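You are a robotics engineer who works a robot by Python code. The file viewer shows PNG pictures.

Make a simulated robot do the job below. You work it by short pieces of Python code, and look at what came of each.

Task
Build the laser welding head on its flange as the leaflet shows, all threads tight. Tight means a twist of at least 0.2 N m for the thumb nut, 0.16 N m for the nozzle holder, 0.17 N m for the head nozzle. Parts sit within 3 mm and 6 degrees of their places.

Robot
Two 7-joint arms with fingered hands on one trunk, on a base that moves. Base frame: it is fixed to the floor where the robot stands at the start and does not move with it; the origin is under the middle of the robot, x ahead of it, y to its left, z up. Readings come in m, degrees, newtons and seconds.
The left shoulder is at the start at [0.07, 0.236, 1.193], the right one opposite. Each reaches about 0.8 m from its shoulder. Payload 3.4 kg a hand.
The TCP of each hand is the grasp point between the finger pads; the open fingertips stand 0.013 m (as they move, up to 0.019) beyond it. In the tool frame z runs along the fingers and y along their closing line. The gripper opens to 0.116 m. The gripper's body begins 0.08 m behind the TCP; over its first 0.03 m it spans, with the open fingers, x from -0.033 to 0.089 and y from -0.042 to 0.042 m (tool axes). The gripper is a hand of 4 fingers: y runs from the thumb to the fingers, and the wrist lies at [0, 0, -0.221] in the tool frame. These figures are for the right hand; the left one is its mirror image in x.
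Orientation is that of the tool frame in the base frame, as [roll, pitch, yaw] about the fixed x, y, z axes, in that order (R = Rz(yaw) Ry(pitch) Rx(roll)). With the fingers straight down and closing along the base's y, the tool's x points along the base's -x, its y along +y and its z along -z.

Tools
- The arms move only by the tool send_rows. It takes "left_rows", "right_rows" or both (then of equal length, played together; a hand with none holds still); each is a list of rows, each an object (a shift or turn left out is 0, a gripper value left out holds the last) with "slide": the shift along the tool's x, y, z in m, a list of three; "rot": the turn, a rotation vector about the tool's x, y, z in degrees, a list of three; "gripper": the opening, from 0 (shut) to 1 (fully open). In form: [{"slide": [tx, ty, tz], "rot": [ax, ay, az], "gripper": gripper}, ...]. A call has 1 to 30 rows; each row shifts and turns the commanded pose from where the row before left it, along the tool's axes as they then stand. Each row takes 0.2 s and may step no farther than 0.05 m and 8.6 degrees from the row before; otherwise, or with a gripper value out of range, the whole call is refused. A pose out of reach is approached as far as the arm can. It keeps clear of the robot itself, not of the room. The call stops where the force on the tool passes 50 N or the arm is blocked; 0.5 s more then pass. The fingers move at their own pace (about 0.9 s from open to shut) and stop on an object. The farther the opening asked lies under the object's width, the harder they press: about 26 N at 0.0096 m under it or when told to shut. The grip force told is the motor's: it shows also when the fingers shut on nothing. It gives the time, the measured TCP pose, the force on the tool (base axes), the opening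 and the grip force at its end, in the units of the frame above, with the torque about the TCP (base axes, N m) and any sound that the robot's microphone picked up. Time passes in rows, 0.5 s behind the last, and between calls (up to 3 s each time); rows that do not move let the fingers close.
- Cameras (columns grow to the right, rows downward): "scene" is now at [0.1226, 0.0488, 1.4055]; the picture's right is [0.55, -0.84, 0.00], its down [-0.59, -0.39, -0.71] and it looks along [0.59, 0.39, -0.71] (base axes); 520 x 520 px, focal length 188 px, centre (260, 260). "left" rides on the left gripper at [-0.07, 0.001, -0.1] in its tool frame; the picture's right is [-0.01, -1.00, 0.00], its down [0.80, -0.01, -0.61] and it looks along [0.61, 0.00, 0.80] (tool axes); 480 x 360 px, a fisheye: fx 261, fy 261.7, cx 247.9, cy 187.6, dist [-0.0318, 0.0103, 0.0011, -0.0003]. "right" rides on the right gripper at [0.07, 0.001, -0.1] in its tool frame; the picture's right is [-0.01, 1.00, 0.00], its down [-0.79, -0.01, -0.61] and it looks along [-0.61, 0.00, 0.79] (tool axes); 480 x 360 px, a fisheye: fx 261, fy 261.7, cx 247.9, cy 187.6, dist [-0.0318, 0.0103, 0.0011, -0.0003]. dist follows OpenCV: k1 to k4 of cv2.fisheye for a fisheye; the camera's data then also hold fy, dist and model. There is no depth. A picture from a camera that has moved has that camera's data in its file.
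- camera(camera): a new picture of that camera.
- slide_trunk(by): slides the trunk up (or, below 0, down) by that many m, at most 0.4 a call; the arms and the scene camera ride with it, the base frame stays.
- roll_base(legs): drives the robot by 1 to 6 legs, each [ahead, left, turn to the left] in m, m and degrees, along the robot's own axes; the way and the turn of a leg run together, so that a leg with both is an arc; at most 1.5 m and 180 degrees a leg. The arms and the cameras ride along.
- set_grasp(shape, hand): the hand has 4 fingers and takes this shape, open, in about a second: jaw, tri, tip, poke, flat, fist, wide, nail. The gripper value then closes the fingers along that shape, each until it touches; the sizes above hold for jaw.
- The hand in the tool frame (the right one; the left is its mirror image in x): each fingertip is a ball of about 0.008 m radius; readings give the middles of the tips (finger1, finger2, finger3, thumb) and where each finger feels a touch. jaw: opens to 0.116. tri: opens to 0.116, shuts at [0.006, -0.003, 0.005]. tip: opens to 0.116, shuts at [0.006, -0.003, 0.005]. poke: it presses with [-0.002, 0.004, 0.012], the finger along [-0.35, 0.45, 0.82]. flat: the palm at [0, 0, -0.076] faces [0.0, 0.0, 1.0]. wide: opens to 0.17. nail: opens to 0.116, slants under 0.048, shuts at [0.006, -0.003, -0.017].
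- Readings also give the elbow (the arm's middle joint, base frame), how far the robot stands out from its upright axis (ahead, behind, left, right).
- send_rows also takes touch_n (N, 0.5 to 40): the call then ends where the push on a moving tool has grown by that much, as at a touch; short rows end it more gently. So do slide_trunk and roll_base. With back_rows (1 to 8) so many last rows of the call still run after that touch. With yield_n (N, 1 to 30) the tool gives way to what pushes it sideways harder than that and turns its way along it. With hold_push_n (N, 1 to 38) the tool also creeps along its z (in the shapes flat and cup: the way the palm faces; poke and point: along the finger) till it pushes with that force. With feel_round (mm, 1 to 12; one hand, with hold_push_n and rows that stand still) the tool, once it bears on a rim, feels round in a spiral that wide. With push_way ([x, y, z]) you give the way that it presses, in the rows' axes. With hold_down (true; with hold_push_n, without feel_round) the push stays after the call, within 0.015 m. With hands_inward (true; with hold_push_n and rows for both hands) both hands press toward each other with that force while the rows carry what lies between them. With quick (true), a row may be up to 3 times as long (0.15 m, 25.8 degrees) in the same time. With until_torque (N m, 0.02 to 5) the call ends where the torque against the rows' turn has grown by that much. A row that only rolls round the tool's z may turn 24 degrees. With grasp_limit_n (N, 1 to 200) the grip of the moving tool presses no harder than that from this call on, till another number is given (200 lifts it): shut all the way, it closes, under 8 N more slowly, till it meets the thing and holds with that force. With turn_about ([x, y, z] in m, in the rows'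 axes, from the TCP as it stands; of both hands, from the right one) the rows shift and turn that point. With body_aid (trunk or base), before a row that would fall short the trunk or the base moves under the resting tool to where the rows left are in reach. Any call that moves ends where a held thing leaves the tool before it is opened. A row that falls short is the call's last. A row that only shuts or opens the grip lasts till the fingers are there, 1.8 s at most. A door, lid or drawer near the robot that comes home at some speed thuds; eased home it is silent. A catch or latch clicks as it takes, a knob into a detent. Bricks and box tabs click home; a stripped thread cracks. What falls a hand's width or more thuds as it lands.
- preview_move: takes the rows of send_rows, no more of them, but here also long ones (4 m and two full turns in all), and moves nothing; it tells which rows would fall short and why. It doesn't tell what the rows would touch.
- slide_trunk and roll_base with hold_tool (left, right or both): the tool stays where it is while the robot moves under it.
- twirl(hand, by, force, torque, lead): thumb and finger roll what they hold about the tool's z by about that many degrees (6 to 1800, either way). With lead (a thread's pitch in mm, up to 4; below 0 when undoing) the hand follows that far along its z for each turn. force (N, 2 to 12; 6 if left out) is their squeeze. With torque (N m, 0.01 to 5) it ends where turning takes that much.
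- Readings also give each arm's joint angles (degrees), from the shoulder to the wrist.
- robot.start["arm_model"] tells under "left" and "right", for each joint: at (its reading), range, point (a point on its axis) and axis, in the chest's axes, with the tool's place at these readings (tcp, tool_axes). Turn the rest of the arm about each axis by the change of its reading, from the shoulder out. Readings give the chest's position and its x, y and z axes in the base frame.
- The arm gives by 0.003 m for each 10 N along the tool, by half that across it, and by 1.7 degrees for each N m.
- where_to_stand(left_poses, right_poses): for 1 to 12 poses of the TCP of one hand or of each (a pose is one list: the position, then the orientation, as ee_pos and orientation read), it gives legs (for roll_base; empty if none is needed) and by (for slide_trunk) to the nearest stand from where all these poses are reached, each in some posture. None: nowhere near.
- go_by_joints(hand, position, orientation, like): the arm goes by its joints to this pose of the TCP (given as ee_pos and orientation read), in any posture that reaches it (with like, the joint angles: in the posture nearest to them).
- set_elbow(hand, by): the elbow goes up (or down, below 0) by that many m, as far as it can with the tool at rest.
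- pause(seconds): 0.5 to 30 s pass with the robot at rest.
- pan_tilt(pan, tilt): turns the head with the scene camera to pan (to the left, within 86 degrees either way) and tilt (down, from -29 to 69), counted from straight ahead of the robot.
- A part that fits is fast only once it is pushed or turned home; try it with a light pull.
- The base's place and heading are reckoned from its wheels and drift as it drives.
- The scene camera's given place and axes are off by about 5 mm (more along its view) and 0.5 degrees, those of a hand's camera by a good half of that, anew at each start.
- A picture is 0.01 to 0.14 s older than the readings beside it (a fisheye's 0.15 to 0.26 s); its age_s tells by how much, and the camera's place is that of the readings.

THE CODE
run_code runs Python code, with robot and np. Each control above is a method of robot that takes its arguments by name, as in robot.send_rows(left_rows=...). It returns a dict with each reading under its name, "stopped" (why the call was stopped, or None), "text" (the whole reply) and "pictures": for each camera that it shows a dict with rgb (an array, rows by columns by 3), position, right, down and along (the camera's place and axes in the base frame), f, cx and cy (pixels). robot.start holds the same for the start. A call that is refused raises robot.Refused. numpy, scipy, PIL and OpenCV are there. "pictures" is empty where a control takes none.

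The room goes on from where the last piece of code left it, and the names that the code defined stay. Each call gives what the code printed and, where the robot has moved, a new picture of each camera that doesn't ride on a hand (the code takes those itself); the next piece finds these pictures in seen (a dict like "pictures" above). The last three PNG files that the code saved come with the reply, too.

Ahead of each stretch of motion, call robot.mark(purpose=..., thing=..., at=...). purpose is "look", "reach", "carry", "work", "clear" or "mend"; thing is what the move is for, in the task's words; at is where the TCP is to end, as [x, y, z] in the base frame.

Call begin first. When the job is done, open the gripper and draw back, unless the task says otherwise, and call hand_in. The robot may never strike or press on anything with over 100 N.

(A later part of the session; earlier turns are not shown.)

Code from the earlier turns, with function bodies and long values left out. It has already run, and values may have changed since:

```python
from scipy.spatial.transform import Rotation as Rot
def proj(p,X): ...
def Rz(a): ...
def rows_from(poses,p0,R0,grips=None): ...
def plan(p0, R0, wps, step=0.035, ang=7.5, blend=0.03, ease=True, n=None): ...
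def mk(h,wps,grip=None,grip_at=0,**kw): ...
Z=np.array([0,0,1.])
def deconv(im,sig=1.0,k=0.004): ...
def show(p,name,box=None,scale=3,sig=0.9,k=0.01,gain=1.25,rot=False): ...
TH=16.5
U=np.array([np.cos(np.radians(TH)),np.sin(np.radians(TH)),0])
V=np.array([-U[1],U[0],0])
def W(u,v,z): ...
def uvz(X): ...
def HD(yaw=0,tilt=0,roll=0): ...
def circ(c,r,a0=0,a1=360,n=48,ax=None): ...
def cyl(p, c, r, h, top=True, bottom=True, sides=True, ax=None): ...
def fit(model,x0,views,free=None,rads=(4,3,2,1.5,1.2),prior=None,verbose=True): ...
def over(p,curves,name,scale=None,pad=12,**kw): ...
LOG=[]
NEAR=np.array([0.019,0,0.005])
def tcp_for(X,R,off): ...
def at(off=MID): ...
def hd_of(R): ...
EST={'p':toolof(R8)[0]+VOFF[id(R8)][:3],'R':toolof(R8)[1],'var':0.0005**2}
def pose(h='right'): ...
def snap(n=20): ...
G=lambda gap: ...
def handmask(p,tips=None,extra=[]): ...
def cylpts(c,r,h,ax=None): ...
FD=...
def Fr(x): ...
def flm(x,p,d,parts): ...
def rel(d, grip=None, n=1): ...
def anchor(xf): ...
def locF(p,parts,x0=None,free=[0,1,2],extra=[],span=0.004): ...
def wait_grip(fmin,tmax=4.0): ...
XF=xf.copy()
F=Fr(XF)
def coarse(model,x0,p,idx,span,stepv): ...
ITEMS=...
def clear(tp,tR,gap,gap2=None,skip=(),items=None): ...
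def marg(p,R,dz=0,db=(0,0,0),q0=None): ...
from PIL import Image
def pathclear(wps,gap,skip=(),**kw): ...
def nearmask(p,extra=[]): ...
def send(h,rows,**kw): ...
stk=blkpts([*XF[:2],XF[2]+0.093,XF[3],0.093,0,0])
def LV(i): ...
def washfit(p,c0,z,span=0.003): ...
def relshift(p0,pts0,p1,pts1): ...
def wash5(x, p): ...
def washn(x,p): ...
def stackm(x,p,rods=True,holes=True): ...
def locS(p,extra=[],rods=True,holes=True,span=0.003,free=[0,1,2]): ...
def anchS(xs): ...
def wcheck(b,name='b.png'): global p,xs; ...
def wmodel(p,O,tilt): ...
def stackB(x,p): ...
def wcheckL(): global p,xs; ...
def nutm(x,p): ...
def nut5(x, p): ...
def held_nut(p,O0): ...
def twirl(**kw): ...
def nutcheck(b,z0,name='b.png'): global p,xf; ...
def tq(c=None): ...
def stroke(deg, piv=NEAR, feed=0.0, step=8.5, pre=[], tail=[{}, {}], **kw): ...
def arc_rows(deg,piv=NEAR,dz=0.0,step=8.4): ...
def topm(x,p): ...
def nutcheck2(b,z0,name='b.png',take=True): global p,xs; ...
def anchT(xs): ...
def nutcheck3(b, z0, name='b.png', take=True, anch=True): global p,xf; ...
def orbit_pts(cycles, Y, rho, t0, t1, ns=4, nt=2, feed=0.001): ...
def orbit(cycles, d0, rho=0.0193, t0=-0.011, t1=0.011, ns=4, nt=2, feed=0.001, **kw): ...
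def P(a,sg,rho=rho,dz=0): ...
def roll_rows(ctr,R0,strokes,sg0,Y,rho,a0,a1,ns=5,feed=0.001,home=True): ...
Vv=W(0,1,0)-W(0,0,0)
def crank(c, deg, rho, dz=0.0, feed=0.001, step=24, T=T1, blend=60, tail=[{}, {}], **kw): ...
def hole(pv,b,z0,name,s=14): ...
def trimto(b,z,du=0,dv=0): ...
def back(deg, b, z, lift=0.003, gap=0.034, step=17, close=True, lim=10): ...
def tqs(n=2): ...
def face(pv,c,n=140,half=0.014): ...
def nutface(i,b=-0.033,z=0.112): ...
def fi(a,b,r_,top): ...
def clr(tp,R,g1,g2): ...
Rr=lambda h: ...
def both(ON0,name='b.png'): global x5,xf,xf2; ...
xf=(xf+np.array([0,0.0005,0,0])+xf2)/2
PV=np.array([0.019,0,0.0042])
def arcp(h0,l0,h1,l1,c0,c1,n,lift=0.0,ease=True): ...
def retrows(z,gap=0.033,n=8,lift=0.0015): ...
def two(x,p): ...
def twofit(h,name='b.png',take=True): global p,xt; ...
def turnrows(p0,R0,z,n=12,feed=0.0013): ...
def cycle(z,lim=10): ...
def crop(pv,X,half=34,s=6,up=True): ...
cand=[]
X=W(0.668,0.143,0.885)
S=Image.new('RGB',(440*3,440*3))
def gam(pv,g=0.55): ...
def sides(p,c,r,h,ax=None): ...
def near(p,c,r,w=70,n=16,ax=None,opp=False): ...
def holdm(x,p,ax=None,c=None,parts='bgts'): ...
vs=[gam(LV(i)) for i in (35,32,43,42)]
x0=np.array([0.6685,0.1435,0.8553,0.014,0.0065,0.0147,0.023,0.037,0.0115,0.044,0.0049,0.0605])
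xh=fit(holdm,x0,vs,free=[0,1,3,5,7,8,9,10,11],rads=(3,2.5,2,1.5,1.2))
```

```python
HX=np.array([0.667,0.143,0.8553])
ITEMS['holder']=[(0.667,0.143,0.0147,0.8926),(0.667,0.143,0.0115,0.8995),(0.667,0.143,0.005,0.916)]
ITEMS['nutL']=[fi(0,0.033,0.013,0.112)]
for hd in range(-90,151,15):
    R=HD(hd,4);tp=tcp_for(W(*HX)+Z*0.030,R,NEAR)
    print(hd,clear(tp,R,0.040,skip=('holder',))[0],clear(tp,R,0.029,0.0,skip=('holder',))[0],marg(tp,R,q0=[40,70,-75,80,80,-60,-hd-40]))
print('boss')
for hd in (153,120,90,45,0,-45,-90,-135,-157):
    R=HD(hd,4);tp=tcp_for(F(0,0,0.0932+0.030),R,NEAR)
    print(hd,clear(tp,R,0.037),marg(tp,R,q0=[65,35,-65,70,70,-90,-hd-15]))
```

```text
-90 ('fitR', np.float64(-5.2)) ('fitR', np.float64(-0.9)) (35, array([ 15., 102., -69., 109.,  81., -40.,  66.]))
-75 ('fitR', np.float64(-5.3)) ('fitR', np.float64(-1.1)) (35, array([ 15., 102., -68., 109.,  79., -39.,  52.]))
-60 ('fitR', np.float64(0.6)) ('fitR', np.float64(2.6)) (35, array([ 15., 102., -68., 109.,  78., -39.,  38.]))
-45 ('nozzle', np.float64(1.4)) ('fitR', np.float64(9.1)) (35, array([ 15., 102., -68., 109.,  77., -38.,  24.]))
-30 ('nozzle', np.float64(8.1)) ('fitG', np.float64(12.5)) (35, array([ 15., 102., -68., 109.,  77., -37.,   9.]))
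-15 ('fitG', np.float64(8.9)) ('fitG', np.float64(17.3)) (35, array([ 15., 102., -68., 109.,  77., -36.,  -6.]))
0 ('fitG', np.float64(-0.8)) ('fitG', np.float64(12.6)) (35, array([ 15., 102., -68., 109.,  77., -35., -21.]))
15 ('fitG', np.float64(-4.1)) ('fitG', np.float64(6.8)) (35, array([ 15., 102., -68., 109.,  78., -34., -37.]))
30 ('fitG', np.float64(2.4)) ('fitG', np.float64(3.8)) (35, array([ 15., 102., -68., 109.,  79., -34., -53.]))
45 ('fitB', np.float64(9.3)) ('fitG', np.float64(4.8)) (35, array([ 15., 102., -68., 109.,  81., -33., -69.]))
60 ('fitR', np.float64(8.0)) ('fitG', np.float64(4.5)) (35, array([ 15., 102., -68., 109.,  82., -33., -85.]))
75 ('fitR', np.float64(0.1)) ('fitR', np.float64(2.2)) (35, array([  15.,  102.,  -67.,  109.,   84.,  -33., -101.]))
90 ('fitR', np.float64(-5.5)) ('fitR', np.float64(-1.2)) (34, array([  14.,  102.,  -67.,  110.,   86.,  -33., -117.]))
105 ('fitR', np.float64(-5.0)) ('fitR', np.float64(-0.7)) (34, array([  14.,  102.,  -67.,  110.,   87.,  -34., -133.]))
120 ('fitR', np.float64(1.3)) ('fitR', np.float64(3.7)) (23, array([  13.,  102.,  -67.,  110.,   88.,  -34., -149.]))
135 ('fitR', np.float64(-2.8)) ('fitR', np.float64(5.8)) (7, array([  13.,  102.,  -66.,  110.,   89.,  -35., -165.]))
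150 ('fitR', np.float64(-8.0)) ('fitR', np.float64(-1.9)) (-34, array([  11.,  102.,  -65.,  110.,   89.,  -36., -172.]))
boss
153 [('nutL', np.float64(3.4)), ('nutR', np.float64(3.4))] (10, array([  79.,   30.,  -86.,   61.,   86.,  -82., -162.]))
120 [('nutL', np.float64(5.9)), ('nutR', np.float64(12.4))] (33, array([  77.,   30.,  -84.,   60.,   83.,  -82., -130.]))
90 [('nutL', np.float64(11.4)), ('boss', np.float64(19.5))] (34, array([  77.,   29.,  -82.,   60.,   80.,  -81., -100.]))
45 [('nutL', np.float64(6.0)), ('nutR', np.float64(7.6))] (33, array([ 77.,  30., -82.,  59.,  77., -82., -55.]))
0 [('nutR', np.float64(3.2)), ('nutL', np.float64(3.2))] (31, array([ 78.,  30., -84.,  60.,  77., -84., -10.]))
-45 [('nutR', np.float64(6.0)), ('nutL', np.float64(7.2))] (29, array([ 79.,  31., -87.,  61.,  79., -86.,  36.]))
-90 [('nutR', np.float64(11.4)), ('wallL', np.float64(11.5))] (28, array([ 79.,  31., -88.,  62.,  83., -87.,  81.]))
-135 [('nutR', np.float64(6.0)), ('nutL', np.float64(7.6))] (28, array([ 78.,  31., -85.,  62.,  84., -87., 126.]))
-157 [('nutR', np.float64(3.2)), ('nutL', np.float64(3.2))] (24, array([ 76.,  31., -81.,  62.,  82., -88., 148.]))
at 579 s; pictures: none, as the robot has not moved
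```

```python
p0,R0=pose();Rp=HD(50,6)
hov=tcp_for(W(*HX)+Z*0.052,Rp,NEAR)
wps=[(p0+Z*0.028-Vv*0.008,R0),(W(0.675,0.50,1.06),HD(56,16)),(W(0.68,0.22,1.0),Rp),(hov+Z*0.035,Rp),(hov,Rp)]
print(pathclear(wps,0.036,skip=('nutL',)),pathclear(wps[:1],0.032,skip=('nutL',)))
rows=mk('right',wps,grip=G(0.040),grip_at=4);o=robot.preview_move(right_rows=rows)['text'];print(len(rows),o[:60])
if 'every row is in reach' in o:
    robot.mark(purpose='reach',thing='nozzle holder',at=hov.tolist())
    r=send('right',[{'gripper':G(0.032)}]+rows+[{},{}])
    p=gam(snap(),0.7);p['mask']=handmask(p)
    x=xh.copy();x=coarse(holdm,x,p,[0,1],[0.004,0.004],[0.0005]*2);x=fit(holdm,x,[p],free=[0,1],rads=(2,1.5,1.2));print(x[:3],(at(NEAR)-x[:3])*1e3)
    over(p,holdm(x,p),'b.png',pad=20);show(p,'a.png',scale=2,gain=1)
```

```text
('holder', np.float64(8.5)) ('wallL', np.float64(14.3))
18 every row is in reach
right fingertips at the last pose, as 
t=586.1 stop=None F=[0.3, 0.3, -0.5] T=[-0.03, 0.0, 0.01] gap=0.0399 gf=0.0 J=[81.9, 108.6, -121.1, 112.9, 74.4, -47.5, -80.5] elb=[ 0.51 -0.05  1.32]
   n 21 tcp [0.6789 0.1566 0.9138] inn [ 0.1 -0.7 -0.7] hd [49.96  6.05  0.07] tips [[19.0, 28.0, 4.4], [-19.8, 27.7, 5.0], [-19.8, -28.3, 4.6], [17.7, -28.1, 5.4]]
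   left_mean force : [0.09, 0.18, -0.02]
   right_mean force : [0.17, 0.05, -0.45]
  med|res| 0.19 n 101 / 148
[0.66673135 0.14358962 0.8553    ] [ 0.31806046 -1.05996004 51.48931663]
at 586 s; pictures: scene, b.png, a.png
```

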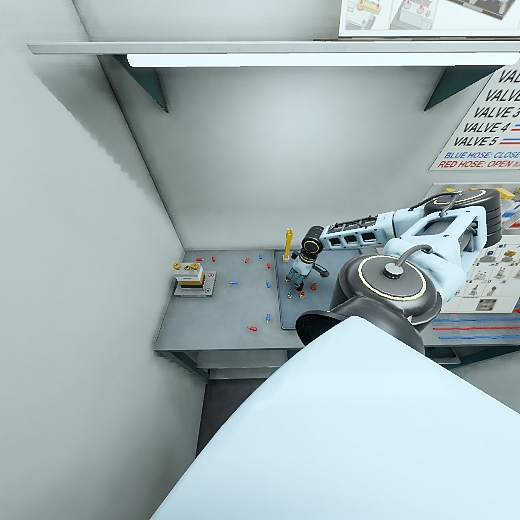

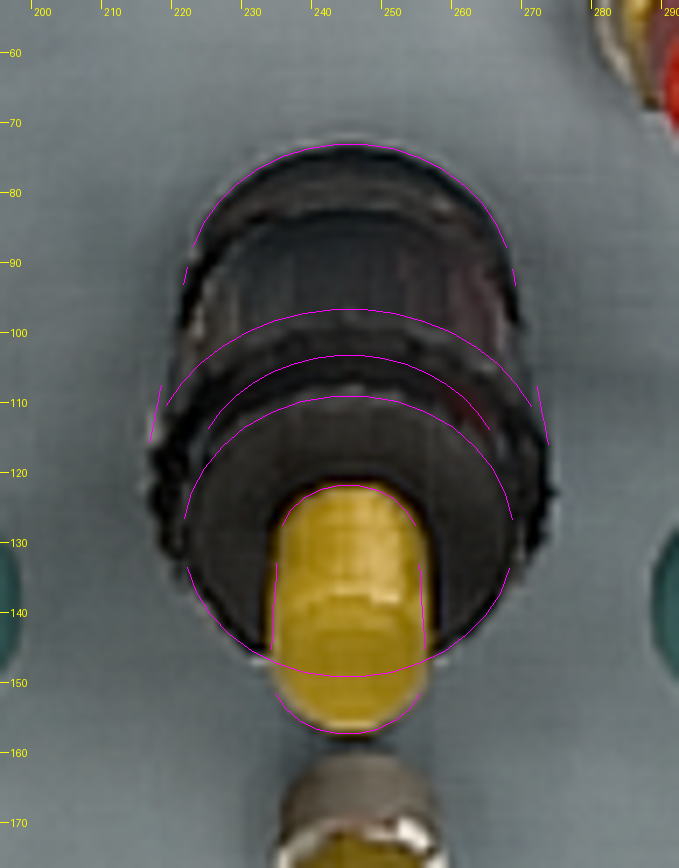

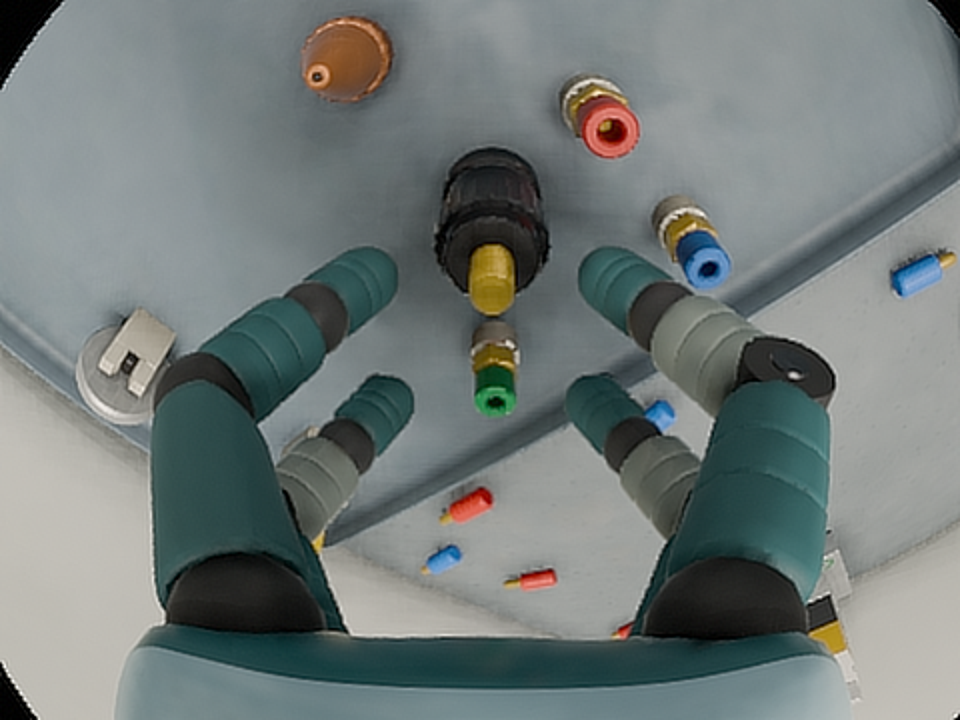

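```python
rH=LV(len(LOG)-1);HXf=x[:3].copy()
p0,R0=pose();tg=tcp_for(W(*HXf)+Z*0.0300,R0,NEAR);d=tg-p0
robot.mark(purpose='reach',thing='nozzle holder',at=tg.tolist())
r=send('right',rel(d*np.array([1,1,0.45]))+rel(Z*d[2]*0.38)+rel(Z*d[2]*0.17)+[{},{}])
p=gam(snap(),0.7);p['mask']=nearmask(p)
x=coarse(holdm,x,p,[0,1,2],[0.002,0.002,0.0015],[0.0005]*3);x=fit(holdm,x,[p],free=[0,1,2],rads=(2,1.5,1.2),prior=lambda y:np.array([(y[2]-0.8553)*1000]));print(x[:3],(at(NEAR)-x[:3])*1e3)
over(p,holdm(x,p),'b.png',pad=20)
```

```text
t=587.2 stop=None F=[0.8, -0.5, 0.5] T=[0.01, 0.01, -0.04] gap=0.0399 gf=0.1 J=[80.7, 104.6, -124.1, 109.9, 73.6, -43.0, -78.5] elb=[ 0.53 -0.04  1.32]
   n 5 tcp [0.679  0.1582 0.8922] inn [ 1.1  1.3 -0.3] hd [49.94  6.06  0.12] tips [[19.0, 28.0, 4.4], [-19.8, 27.7, 5.0], [-19.8, -28.3, 4.6], [17.7, -28.1, 5.4]]
   left_mean force : [0.12, 0.12, 0.23]
   right_mean force : [0.3, 0.1, -0.31]
  med|res| 0.25 n 107 / 148
[0.66653438 0.14321026 0.85449427] [ 0.62262814  0.9064012  30.69370362]
at 587 s; pictures: scene, b.png
```

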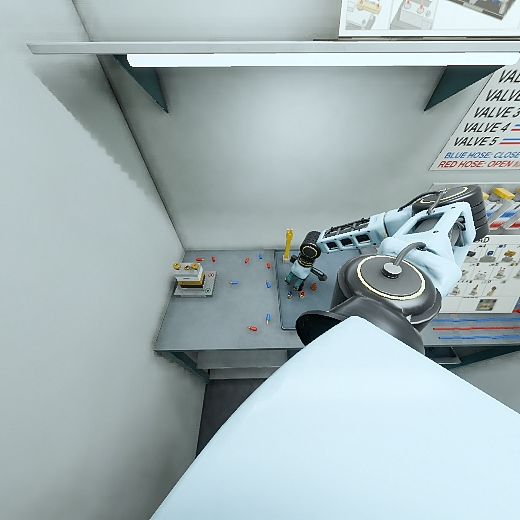

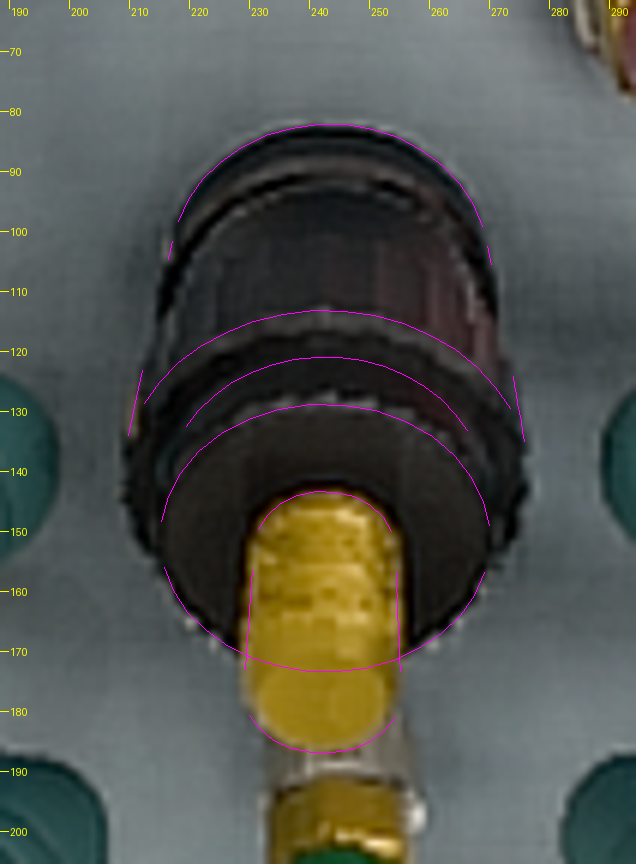

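```python
d=W(-0.0006,-0.0008,-0.0008)-W(0,0,0)
r=send('right',rel(d)+[{'gripper':0.0},{},{}],grasp_limit_n=14)
wait_grip(12.5,2)
tp,tR=pose();OH=tR.T@(W(*x[:3])-tp);print(OH)
robot.mark(purpose='carry',thing='nozzle holder',at=(EST['p']+Z*0.045).tolist())
r=send('right',rel(Z*0.006)+rel(Z*0.016)+rel(Z*0.023)+[{}])
HD_=xh[3:].copy()
def axis_of(tR,a,b): return Rz(TH+hd_of(tR)[0])@Rot.from_euler('yx',[a,b],degrees=True).as_matrix()
def hold5(x,p,parts='bgts'):
    # pinch-level centre in the tool frame + tilts
    A_=axis_of(p['tR'],x[3],x[4]);c=p['tp']+p['tR']@x[:3]-A_[:,2]*0.030
    return holdm(np.r_[0,0,0,HD_],p,ax=A_,c=c,parts=parts)
def held_hold(O0):
    p['mask']=nearmask(p);y=coarse(hold5,np.array([*O0,0,0]),p,[0,1,2],[0.0015]*3,[0.0005]*3)
    y=fit(hold5,y,[p],free=[0,1,2,3,4],rads=(2,1.5,1.2),prior=lambda y:np.array([(y[0]-O0[0])*700,(y[2]-O0[2])*700,y[3]*0.3]));print((y[:3]*1e3).round(2),y[3:].round(1));return y
OP=OH+tR.T@Z*0.030;print(OP)
p=gam(snap(),0.7);y=held_hold(OP);over(p,hold5(y,p),'b.png',pad=20)
```

```text
t=589.3 stop=None F=[0.1, 0.1, 0.3] T=[0.01, 0.05, -0.01] gap=0.0164 gf=14.3 J=[80.6, 104.5, -124.2, 109.8, 73.6, -42.8, -78.5] elb=[ 0.53 -0.04  1.32]
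   n 4 tcp [0.6788 0.1578 0.8913] inn [ 1.5  1.3 -0.2] hd [49.93  6.06  0.17] tips [[19.2, 22.8, 3.9], [-19.2, 6.1, 3.8], [-19.5, -5.7, 4.0], [18.9, -18.4, 3.9]]
   left_mean force : [0.03, -0.35, -0.04]
   right_mean force : [-0.07, 0.02, 0.12]
   right_touch : [[0.0179, 0.0165, 0.0043], None, None, [0.0194, -0.0137, 0.0041]]
  grip 14.3 gap 0.0164 t 0.0 tips [[19.2, 22.8, 3.9], [-19.2, 6.1, 3.8], [-19.5, -5.7, 4.0], [18.9, -18.4, 3.9]] touch [[0.0179, 0.0165, 0.0043], None, None, [0.0194, -0.0137, 0.0041]] F [0.1, 0.1, 0.3]
[ 2.28295817e-02 -5.87435517e-05  3.45940445e-02]
t=590.7 stop=None F=[0.3, 0.3, -0.2] T=[0.03, -0.01, -0.02] gap=0.0162 gf=13.7 J=[82.9, 111.9, -117.5, 115.9, 75.3, -52.3, -81.8] elb=[ 0.5  -0.06  1.32]
   n 4 tcp [0.6789 0.158  0.9365] inn [0.2 0.9 0.6] hd [49.91  6.07  0.19] tips [[18.3, 21.2, 3.4], [-19.0, 4.8, 4.3], [-18.9, -5.2, 4.2], [18.5, -17.8, 4.0]]
   right_touch : [[0.0193, 0.0157, 0.0042], None, None, [0.0191, -0.0126, 0.0044]]
[1.96600274e-02 3.06278107e-05 4.76208281e-03]
  med|res| 0.16 n 97 / 148
[19.63  1.9   3.81] [ 0.2 -1.5]
at 591 s; pictures: scene, b.png
```

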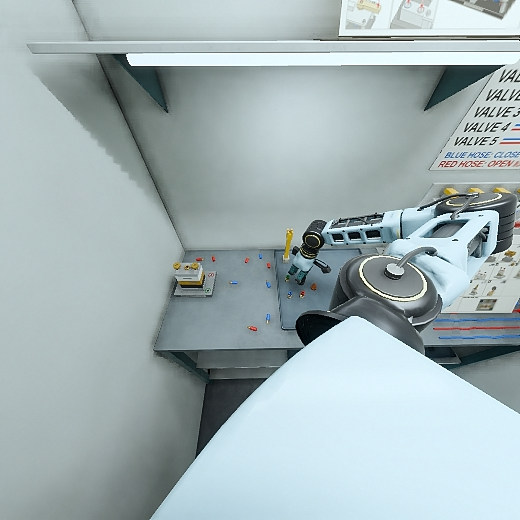

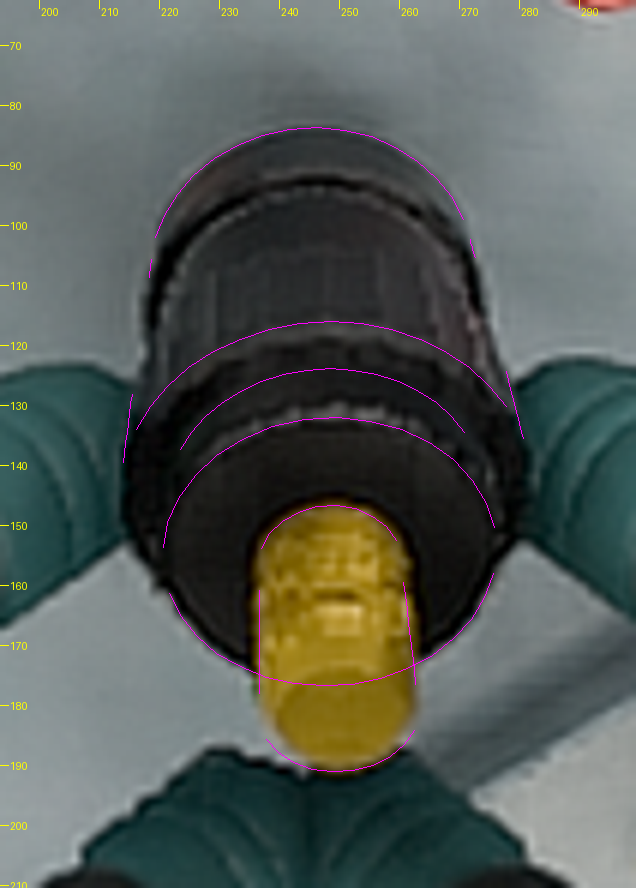

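```python
ITEMS.pop('holder',None)
p0,R0=pose();h0=hd_of(R0)[0];Rr=lambda h:Rz(h-h0)@R0
Rl=Rr(152);OP=y[:3].copy()
hov=tcp_for(F(-0.0003,-0.0005,0.107+0.030),Rl,OP)
wps=[(W(0.675,0.22,1.01),Rr(62)),(W(0.665,0.46,1.075),Rr(120)),(hov+Z*0.028,Rl),(hov,Rl)]
ps=plan(p0,R0,wps)
print(pathclear(wps,0.029));print([((uvz(a+b@OP)-uvz(F(0,0,0.03)))*1e3).round().tolist() for a,b in ps[-7:]])
rows=mk('right',wps);o=robot.preview_move(right_rows=rows)['text'];print(len(rows),o[:60])
if 'every row is in reach' in o:
    robot.mark(purpose='carry',thing='nozzle holder',at=hov.tolist())
    r=send('right',rows+[{},{}])
    p=snap();show(p,'a.png',scale=2.5)
```

```text
('nutL', np.float64(15.9))
[[-1.0, -124.0, 146.0], [-0.0, -95.0, 144.0], [0.0, -66.0, 141.0], [0.0, -36.0, 138.0], [-0.0, -9.0, 133.0], [-0.0, -1.0, 117.0], [-0.0, -0.0, 107.0]]
18 every row is in reach
right fingertips at the last pose, as 
t=595.5 stop=None F=[0.0, 0.5, -1.3] T=[0.05, 0.06, 0.0] gap=0.0155 gf=14.6 J=[85.5, 31.4, -96.7, 62.1, 96.4, -78.6, -162.0] elb=[0.6  0.29 1.31]
   n 20 tcp [0.6563 0.5866 1.0335] inn [-1.6  0.2 -0.7] hd [152.1    5.7    0.31] tips [[18.3, 21.2, 3.4], [-19.0, 4.8, 4.3], [-18.9, -5.2, 4.2], [18.5, -17.8, 4.0]]
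   left_mean force : [0.3, 0.03, 0.11]
   right_mean force : [-0.08, 0.25, -0.86]
   right_touch : [[0.0192, 0.0159, 0.0032], None, None, [0.0191, -0.0136, 0.0039]]
at 596 s; pictures: scene, a.png
```

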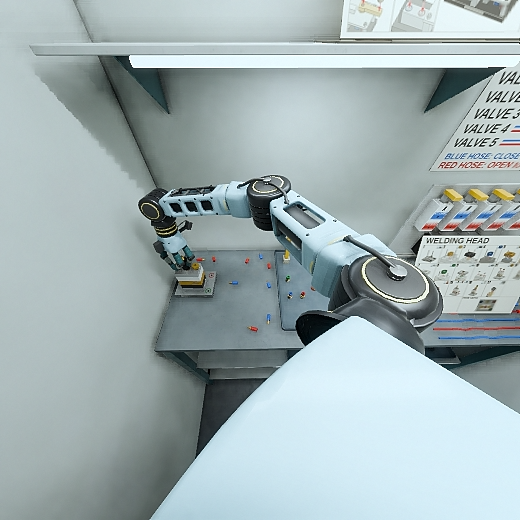

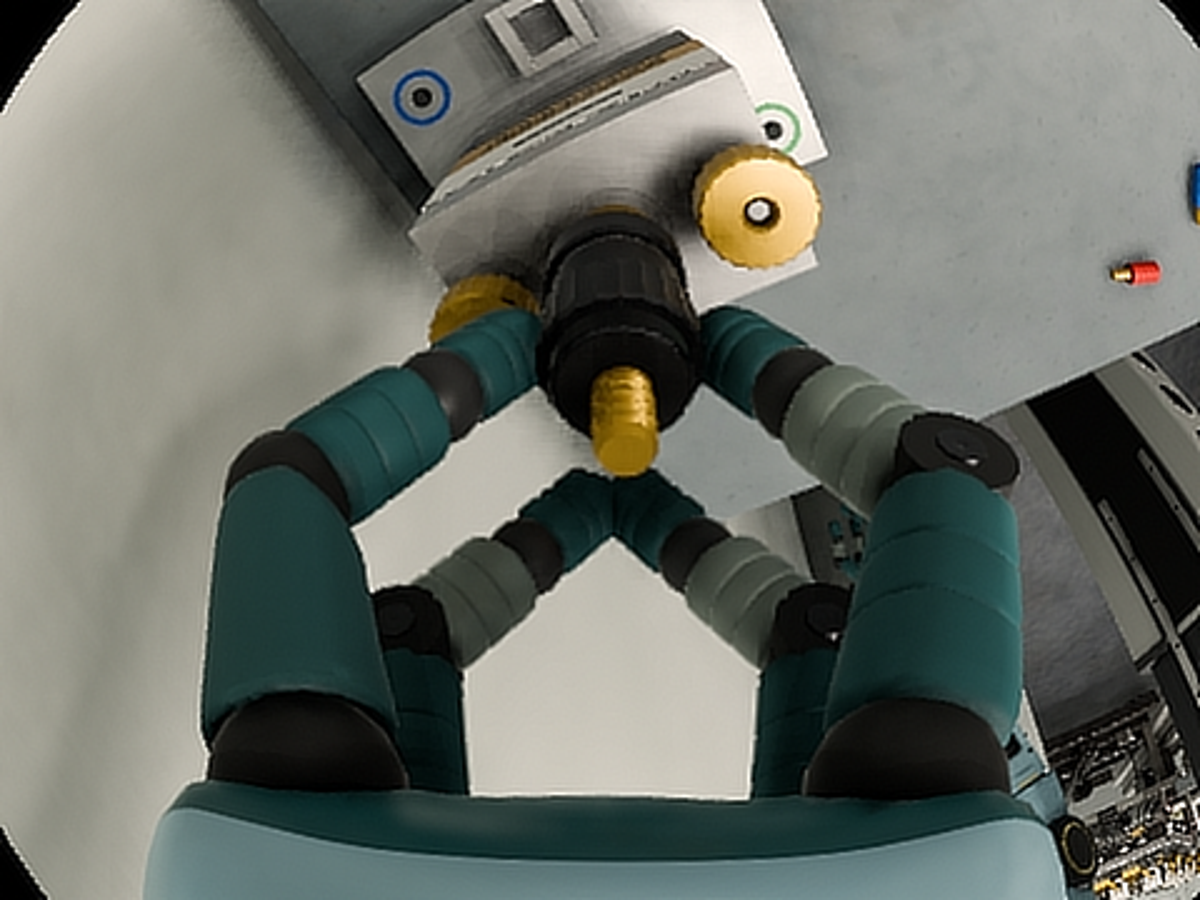

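```python
def bodypts(c,r,h): return cylpts(c,r,h)
def topnuts(x,p):
    F_=Fr(np.array([x[0],x[1],x[2],XF[3]]));o=nutm(uvz(F_(0,-0.033,0.112)),p)+nutm(uvz(F_(0,0.033,0.112)),p)
    return o+flm(np.array([x[0],x[1],x[2],XF[3]]),p,FD,['plate','ports','sock'])
def locH(name='b.png',O0=None,take=False):
    global p,xf,y
    if take:p=snap()
    O0=OP if O0 is None else O0
    cn=p['tp']+p['tR']@O0;ex=[cylpts(cn+Z*0.014,0.0155,0.045),cylpts(cn+Z*0.031,0.006,0.02)]
    xf=locF(p,['plate','ports','sock'],extra=[stk,cylpts(F(0,-0.033,0.112),0.0135,0.018),cylpts(F(0,0.033,0.112),0.0135,0.018)]+ex,span=0.003)
    p['mask']=handmask(p,extra=ex)
    nm=lambda x,p:nutm(uvz(Fr(np.r_[x[:3],XF[3]])(0,-0.033,0.112)),p)+nutm(uvz(Fr(np.r_[x[:3],XF[3]])(0,0.033,0.112)),p)
    xn=fit(nm,xf,[p],free=[0,1],rads=(2,1.5,1.2))
    p0_=p;p=gam(p,0.7);y=held_hold(O0);A_=axis_of(p['tR'],y[3],y[4]);b=p['tp']+p['tR']@y[:3]-A_[:,2]*0.030
    print('flange',((xf-XF)*1e3).round(2),'nuts',((xn-XF)*1e3).round(2))
    print('base rel boss',((uvz(b)-uvz(Fr(xf)(-0.0003,-0.0005,0)))*1e3).round(2),((uvz(b)-uvz(Fr(xn)(-0.0003,-0.0005,0)))*1e3).round(2))
    over(p,hold5(y,p)+nm(xn,p)+cyl(p,Fr(xf)(-0.0003,-0.0005,0.1008),0.0099,0.0076,top=False),name,pad=10)
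    return xf,xn,b
xf,xn,b=locH()
```

```text
  med|res| 0.16 n 102 / 212
  med|res| 0.22 n 82 / 154
  med|res| 0.17 n 92 / 148
[19.73  1.81  3.77] [ 0.4 -1.1]
flange [ 0.91 -0.23  0.55  0.  ] nuts [ 0.54 -0.44  0.55  0.  ]
base rel boss [ -1.25   0.81 106.23] [ -0.88   1.02 106.23]
at 596 s; pictures: b.png
```

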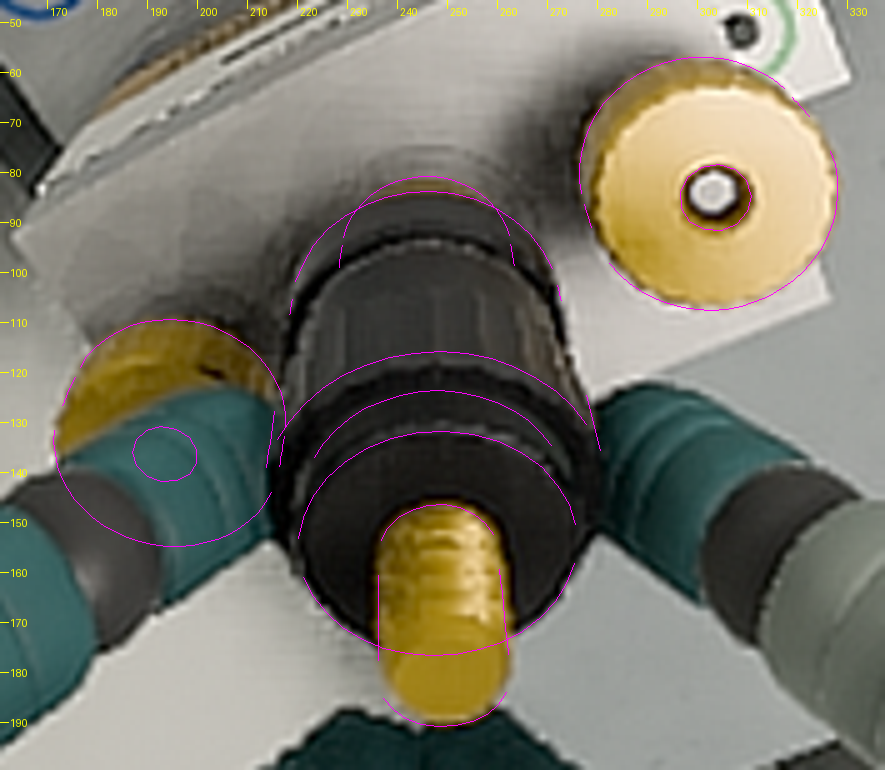

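```python
xf=(xf+xn)/2;anchor(xf);OP=y[:3].copy()
tp,tR=pose();OB=OP-tR.T@axis_of(tR,y[3]*0.5,y[4])[:,2]*0.030
BS=lambda z:F(-0.0003,-0.0005,z)
d=BS(0.1045)-(tp+tR@OB);print(uvz(d)*1e3)
r=send('right',rel(d)+[{}]+rel(-Z*0.005,n=4)+rel(-Z*0.006,n=4),touch_n=3.0)
print('base',(at(OB)-uvz(BS(0)))*1e3)
xf,xn,b=locH(take=True)
```

```text
anchor shift mm [-0.73  0.34 -0.55]
[ 1.14835082 -0.96090172 -1.72495664]
t=598.1 stop=stopped in row 10 (right hand): the force on the tool changed by as much as was asked; the commanded pose now lies on the row's line, as far along as the tool got F=[1.0, 0.5, -0.1] T=[0.09, -0.03, 0.04] gap=0.0152 gf=13.8 J=[84.5, 31.2, -96.6, 61.4, 95.9, -77.9, -162.5] elb=[0.6  0.29 1.3 ]
   n 10 tcp [0.6576 0.5854 1.0235] inn [ 0.9 -0.6  3.2] hd [152.11   5.68   0.3 ] tips [[19.1, 19.8, 4.3], [-19.0, 4.8, 4.3], [-18.9, -5.2, 4.2], [19.7, -18.9, 4.0]]
   right_touch : [[0.0187, 0.0151, 0.0042], None, None, [0.0192, -0.0143, 0.006]]
   stopped in row 10 (right hand) : the force on the tool changed by as much as was asked; the commanded pose now lies on the row's line, as far along as the tool got
base [ 0.90068959 -0.56092766 96.74101493]
  med|res| 0.16 n 109 / 212
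  med|res| 0.29 n 64 / 154
  med|res| 0.22 n 92 / 148
[19.66  0.89  4.03] [0.3 0.2]
flange [ 0.44  0.17 -0.74  0.  ] nuts [ 0.2  -0.17 -0.74  0.  ]
base rel boss [ 0.52 -0.53 97.22] [ 0.76 -0.19 97.22]
at 598 s; pictures: scene, b.png
```

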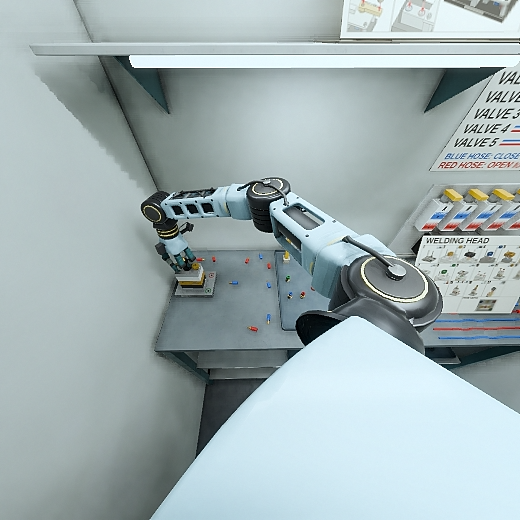

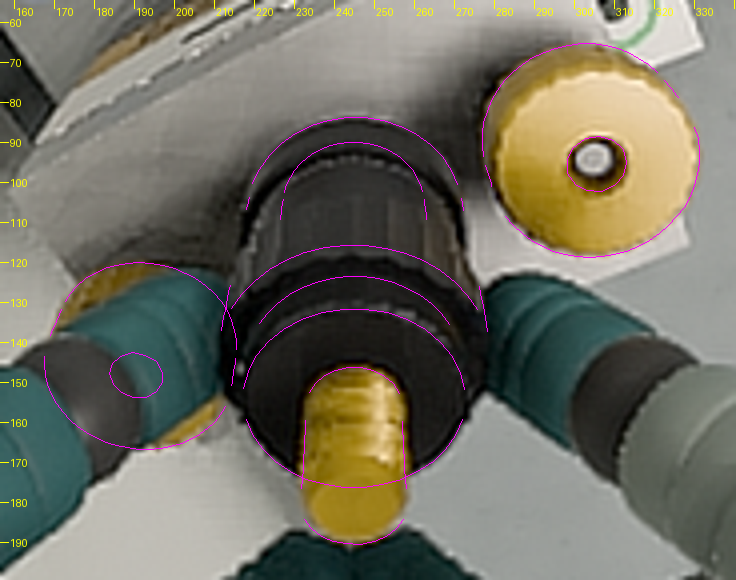

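```python
anchor((xf+xn)/2);OP=y[:3].copy()
tp,tR=pose();d=BS(0)-(tp+tR@OP);d[2]=-0.0006;d[:2]*=0.7;print(uvz(d)*1e3)
robot.mark(purpose='work',thing='nozzle holder',at=EST['p'].tolist())
pre=rel(d);EST['p']=EST['p']+d
r=stroke(308,piv=OP,feed=0.0012,step=12,pre=pre,until_torque=0.15,quick=True)
xf,xn,b=locH(take=True)
```

```text
anchor shift mm [-0.32 -0.    0.74]
[-0.38491094  0.12336746 -0.6       ]
t=604.1 turned 308.0 stop=None [] F=[ 1.   2.5 -1. ] T=[0.04, 0.02, 0.05] Tnut=0.013 gf=14.2 J=[85.1, 30.5, -98.2, 60.9, 96.1, -81.9, 146.0] inn=[1.6 1.9 0.2]
   tips [[19.3, 21.2, 4.1], [-19.0, 4.8, 4.3], [-18.9, -5.2, 4.2], [20.1, -18.7, 3.9]] touch [[0.0179, 0.0155, 0.0042], None, None, [0.0191, -0.0131, 0.0036]] {}
  med|res| 0.18 n 84 / 212
  med|res| 0.44 n 60 / 154
  med|res| 0.24 n 89 / 148
[20.25  1.15  3.62] [ 0.3 -0.1]
flange [-0.23 -0.19  0.01  0.  ] nuts [ 0.56 -0.58  0.01  0.  ]
base rel boss [ 1.21  0.27 95.93] [ 0.42  0.66 95.93]
at 604 s; pictures: scene, b.png
```

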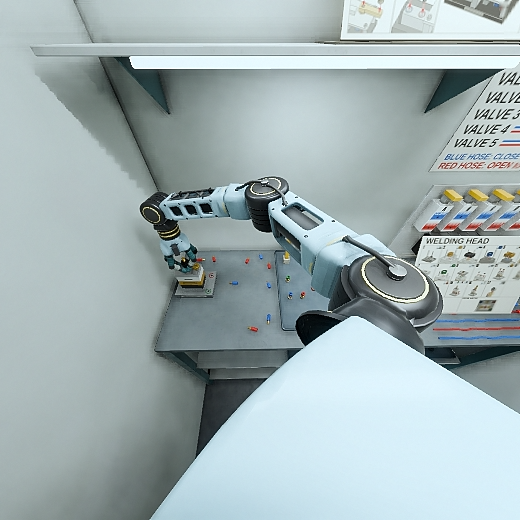

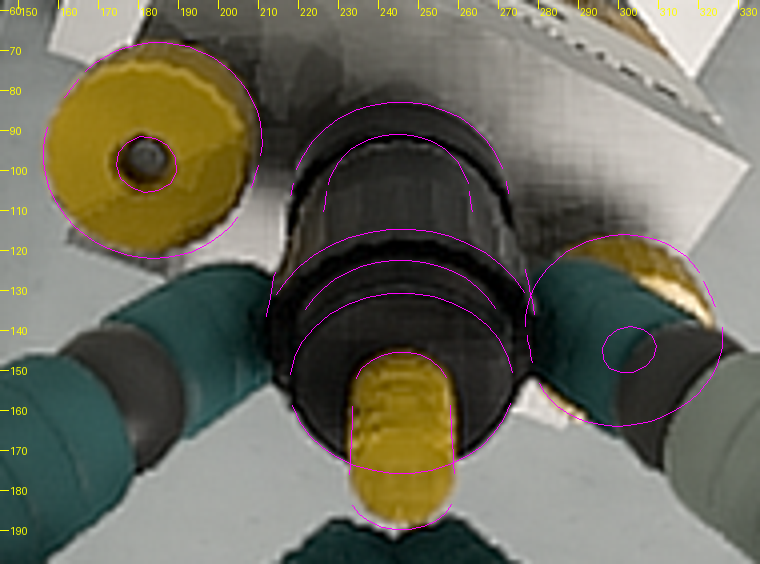

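```python
def back2(deg,cW,lift=0.002,gap=0.037,step=17,close=True,lim=12,piv=PV):
    p0,R0=pose();n0=p0+R0@piv;n=int(np.ceil(deg/step));ps=[]
    for k in range(1,n+1):
        Rk=Rz(deg*k/n)@R0;s=k/n;c=n0*(1-min(1,3*s))+cW*min(1,3*s)+Z*lift*min(1,(n-k)/2)
        ps.append((c-Rk@piv,Rk))
    rows=[{'gripper':G(gap)}]+rows_from(ps,p0,R0,[None]*n)
    rows+=[{},{'gripper':0.0},{},{}] if close else [{},{}]
    return send('right',rows,quick=True,grasp_limit_n=lim)
anchor((xf+xn)/2)
r=back2(308,BS(0.1262))
OP=np.array([0.0192,0.0003,0.0045])
xf,xn,b=locH(take=True)
```

```text
anchor shift mm [-0.16  0.38 -0.01]
t=610.8 stop=None F=[0.5, 0.8, -0.6] T=[-0.02, 0.0, 0.03] gap=0.0211 gf=11.9 J=[83.8, 31.5, -95.8, 61.6, 95.5, -78.0, -162.3] elb=[0.6  0.28 1.3 ]
   n 24 tcp [0.6569 0.5845 1.0234] inn [0.2 0.  0.5] hd [151.85   6.06   0.41] tips [[19.3, 19.1, 4.0], [-19.1, 5.6, 1.7], [-18.5, -5.7, 0.9], [18.5, -20.2, 3.2]]
   left_mean force : [-0.11, -0.06, -0.1]
   right_mean force : [0.09, 0.16, 0.04]
   right_touch : [[0.0191, 0.0144, 0.0041], None, None, [0.0177, -0.0148, 0.0041]]
  med|res| 0.18 n 106 / 212
  med|res| 0.24 n 64 / 154
  med|res| 0.16 n 80 / 148
[20.05 -0.28  4.1 ] [0.2 0.1]
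flange [ 0.32 -0.13 -0.57  0.  ] nuts [ 0.18 -0.18 -0.57  0.  ]
base rel boss [ 0.76 -0.29 96.68] [ 0.9  -0.24 96.68]
at 611 s; pictures: scene, b.png
```

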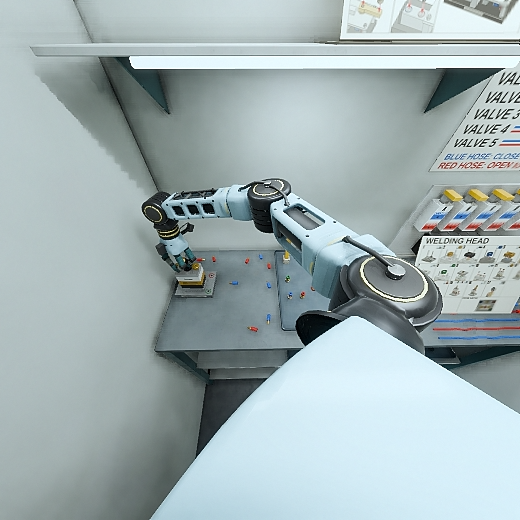

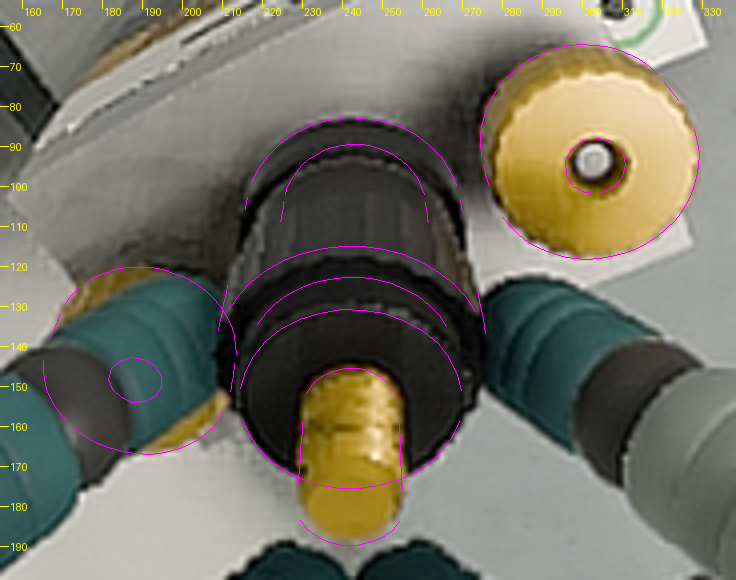

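```python
zH=0.1262
def hstroke(deg=308,feed=0.001,ut=0.13,**kw):
    tp,tR=pose();d=BS(0)-(tp+tR@PV);d[2]=0;d*=0.6
    pre=rel(d);EST['p']=EST['p']+d
    return stroke(deg,piv=PV,feed=feed,step=12,pre=pre,until_torque=ut,quick=True,**kw)
for i in range(2):
    anchor((xf+xn)/2)
    r=hstroke()
    if r['stopped'] or tq()>0.08: break
    zH-=0.0008
    r=back2(308,BS(zH))
    xf,xn,b=locH(take=True)
```

```text
anchor shift mm [-0.25  0.16  0.57]
t=617.3 turned 307.5 stop=None [] F=[-1.1  0.6 -0.3] T=[-0.03, 0.06, 0.02] Tnut=0.002 gf=12.4 J=[85.3, 30.2, -98.5, 60.3, 96.4, -82.4, 145.5] inn=[1.1 1.1 0. ]
   tips [[18.4, 18.7, 3.5], [-19.1, 5.6, 1.7], [-18.5, -5.7, 0.9], [17.5, -20.0, 3.7]] touch [[0.0192, 0.0138, 0.0042], None, None, [0.0178, -0.0147, 0.0036]] {}
t=624.8 stop=None F=[0.5, 0.4, 0.5] T=[-0.02, -0.01, -0.02] gap=0.0169 gf=11.8 J=[84.5, 31.4, -96.9, 61.4, 96.3, -77.6, -162.3] elb=[0.6  0.28 1.3 ]
   n 24 tcp [0.6572 0.5845 1.0229] inn [ 1.  -0.2  1. ] hd [151.8    5.98   0.45] tips [[19.2, 19.3, 4.1], [-19.8, 6.2, 4.2], [-18.6, -4.6, 4.6], [18.7, -19.9, 4.0]]
   left_mean force : [-0.11, 0.08, -0.15]
   right_mean force : [0.04, 0.02, 0.03]
   right_touch : [[0.0185, 0.0146, 0.004], None, None, [0.0178, -0.0141, 0.0043]]
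  med|res| 0.15 n 109 / 212
  med|res| 0.19 n 52 / 154
  med|res| 0.22 n 95 / 148
[19.7  -0.04  4.06] [-0.1 -0.1]
flange [-0.04  0.21 -0.38  0.  ] nuts [-0.05  0.1  -0.38  0.  ]
base rel boss [ 0.9  -0.52 96.13] [ 0.91 -0.4  96.13]
anchor shift mm [ 0.05 -0.16  0.38]
t=631.3 turned 307.8 stop=None [] F=[1.6 1.1 0.1] T=[0.04, 0.01, 0.03] Tnut=0.023 gf=12.4 J=[85.7, 30.2, -99.4, 60.3, 97.3, -81.7, 145.6] inn=[ 1.5  1.8 -0.7]
   tips [[19.2, 19.3, 4.1], [-19.8, 6.2, 4.2], [-18.6, -4.6, 4.6], [18.7, -19.9, 4.0]] touch [[0.0198, 0.0153, 0.0037], None, None, [0.0177, -0.0148, 0.0041]] {}
t=638.0 stop=None F=[0.3, 0.0, 0.7] T=[-0.01, -0.01, 0.01] gap=0.0199 gf=3.1 J=[84.2, 31.3, -96.4, 61.6, 95.9, -77.8, -162.3] elb=[0.6  0.28 1.3 ]
   n 24 tcp [0.6571 0.5845 1.0218] inn [ 0.4 -0.2 -0.2] hd [151.87   5.95   0.43] tips [[19.1, 22.0, 4.6], [-19.6, 8.0, 5.1], [-18.9, -6.5, 5.3], [18.8, -23.0, 3.9]]
   left_mean force : [-0.23, 0.08, -0.16]
   right_mean force : [0.09, 0.23, -0.27]
  med|res| 0.17 n 107 / 212
  med|res| 0.21 n 62 / 154
  med|res| 0.21 n 95 / 148
[20.74 -0.3   3.81] [0.1 0.2]
flange [ 1.14 -0.28 -0.46  0.  ] nuts [ 0.95 -0.32 -0.46  0.  ]
base rel boss [ 0.68 -0.42 95.23] [ 0.87 -0.38 95.23]
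at 638 s; pictures: scene, b.png
```

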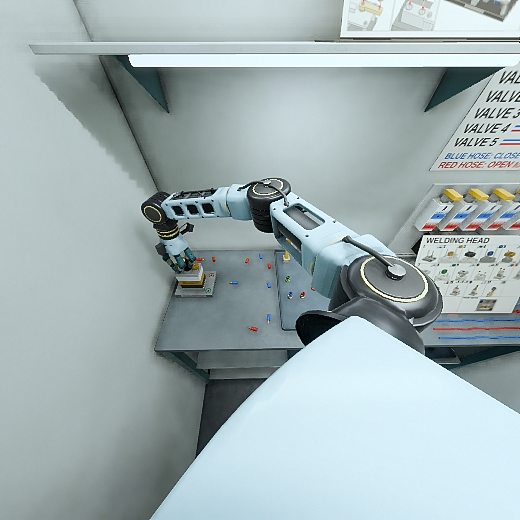

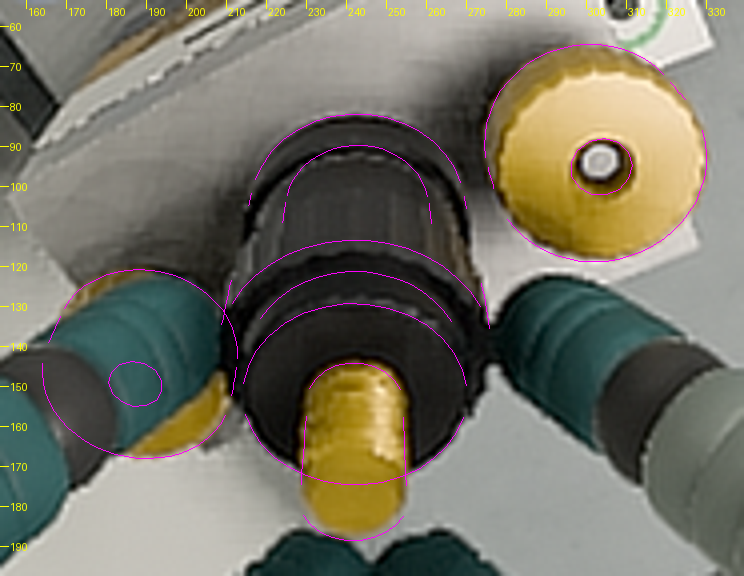

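```python
for i in range(2):
    wait_grip(10.5,2)
    anchor((xf+xn)/2)
    r=hstroke()
    if r['stopped'] or tq()>0.08: break
    zH-=0.0006
    r=back2(308,BS(zH))
    xf,xn,b=locH(take=True)
tqs(1)
```

```text
grip 11.8 gap 0.0171 t 0.7 tips [[18.8, 19.9, 5.0], [-19.1, 6.8, 4.4], [-18.6, -4.2, 4.0], [18.8, -20.7, 3.8]] touch [[0.0196, 0.0138, 0.0046], None, None, [0.0205, -0.0155, 0.0039]] F [-1.5, 0.1, -0.7]
anchor shift mm [-1.04  0.3   0.46]
t=643.7 turned 203.6 stop=stopped in row 19 (right hand): the torque grew by the amount asked; the commanded pose is now the measured one [] F=[ 2.1  1.8 -0.4] T=[0.01, 0.02, 0.05] Tnut=0.101 gf=11.8 J=[85.9, 30.8, -99.9, 62.7, 87.4, -81.5, 44.9] inn=[ 1.5  1.1 -0.9]
   tips [[18.8, 19.9, 5.0], [-19.2, 6.8, 5.7], [-19.1, -4.5, 5.5], [19.5, -20.3, 4.3]] touch [[0.0182, 0.0146, 0.0038], None, None, [0.0201, -0.0147, 0.0041]] {}
Tnut [0.1   0.104] mean 0.102
at 644 s; pictures: scene
```

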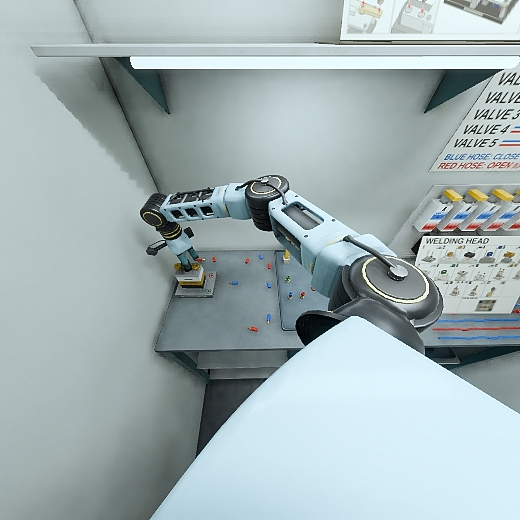

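```python
r=send('right',[{'gripper':0.0},{},{}],grasp_limit_n=22)
xf,xn,b=locH(take=True)
anchor((xf+xn)/2);tp,tR=pose();print('PV rel axis',(uvz(tp+tR@PV)-uvz(BS(0)))*1e3, round(tq(),3))
```

```text
t=644.8 stop=None F=[-0.3, 1.8, 0.2] T=[0.01, -0.03, 0.12] gap=0.0159 gf=21.6 J=[85.8, 30.8, -99.9, 62.7, 87.4, -81.5, 44.8] elb=[0.6  0.29 1.3 ]
   n 3 tcp [0.6843 0.5614 1.0217] inn [ 1.6  0.1 -0.4] hd [-51.54   6.23   0.57] tips [[18.8, 19.5, 4.4], [-19.1, 6.4, 3.5], [-19.2, -4.3, 4.0], [19.4, -18.2, 4.1]]
   left_mean force : [0.04, 0.08, 0.11]
   right_mean force : [-0.33, 1.18, 0.17]
   right_touch : [[0.0187, 0.0155, 0.0037], None, None, [0.0197, -0.0147, 0.004]]
  med|res| 0.17 n 75 / 212
  med|res| 0.3 n 72 / 154
  med|res| 0.19 n 93 / 148
[20.44 -0.05  3.48] [-0.2 -0.2]
flange [-0.7   0.65 -0.37  0.  ] nuts [-0.76  0.41 -0.37  0.  ]
base rel boss [-0.68  0.44 95.29] [-0.62  0.67 95.29]
anchor shift mm [ 0.73 -0.53  0.37]
PV rel axis [  0.34616345  -0.47547297 124.73371191] 0.134
at 645 s; pictures: scene, b.png
```

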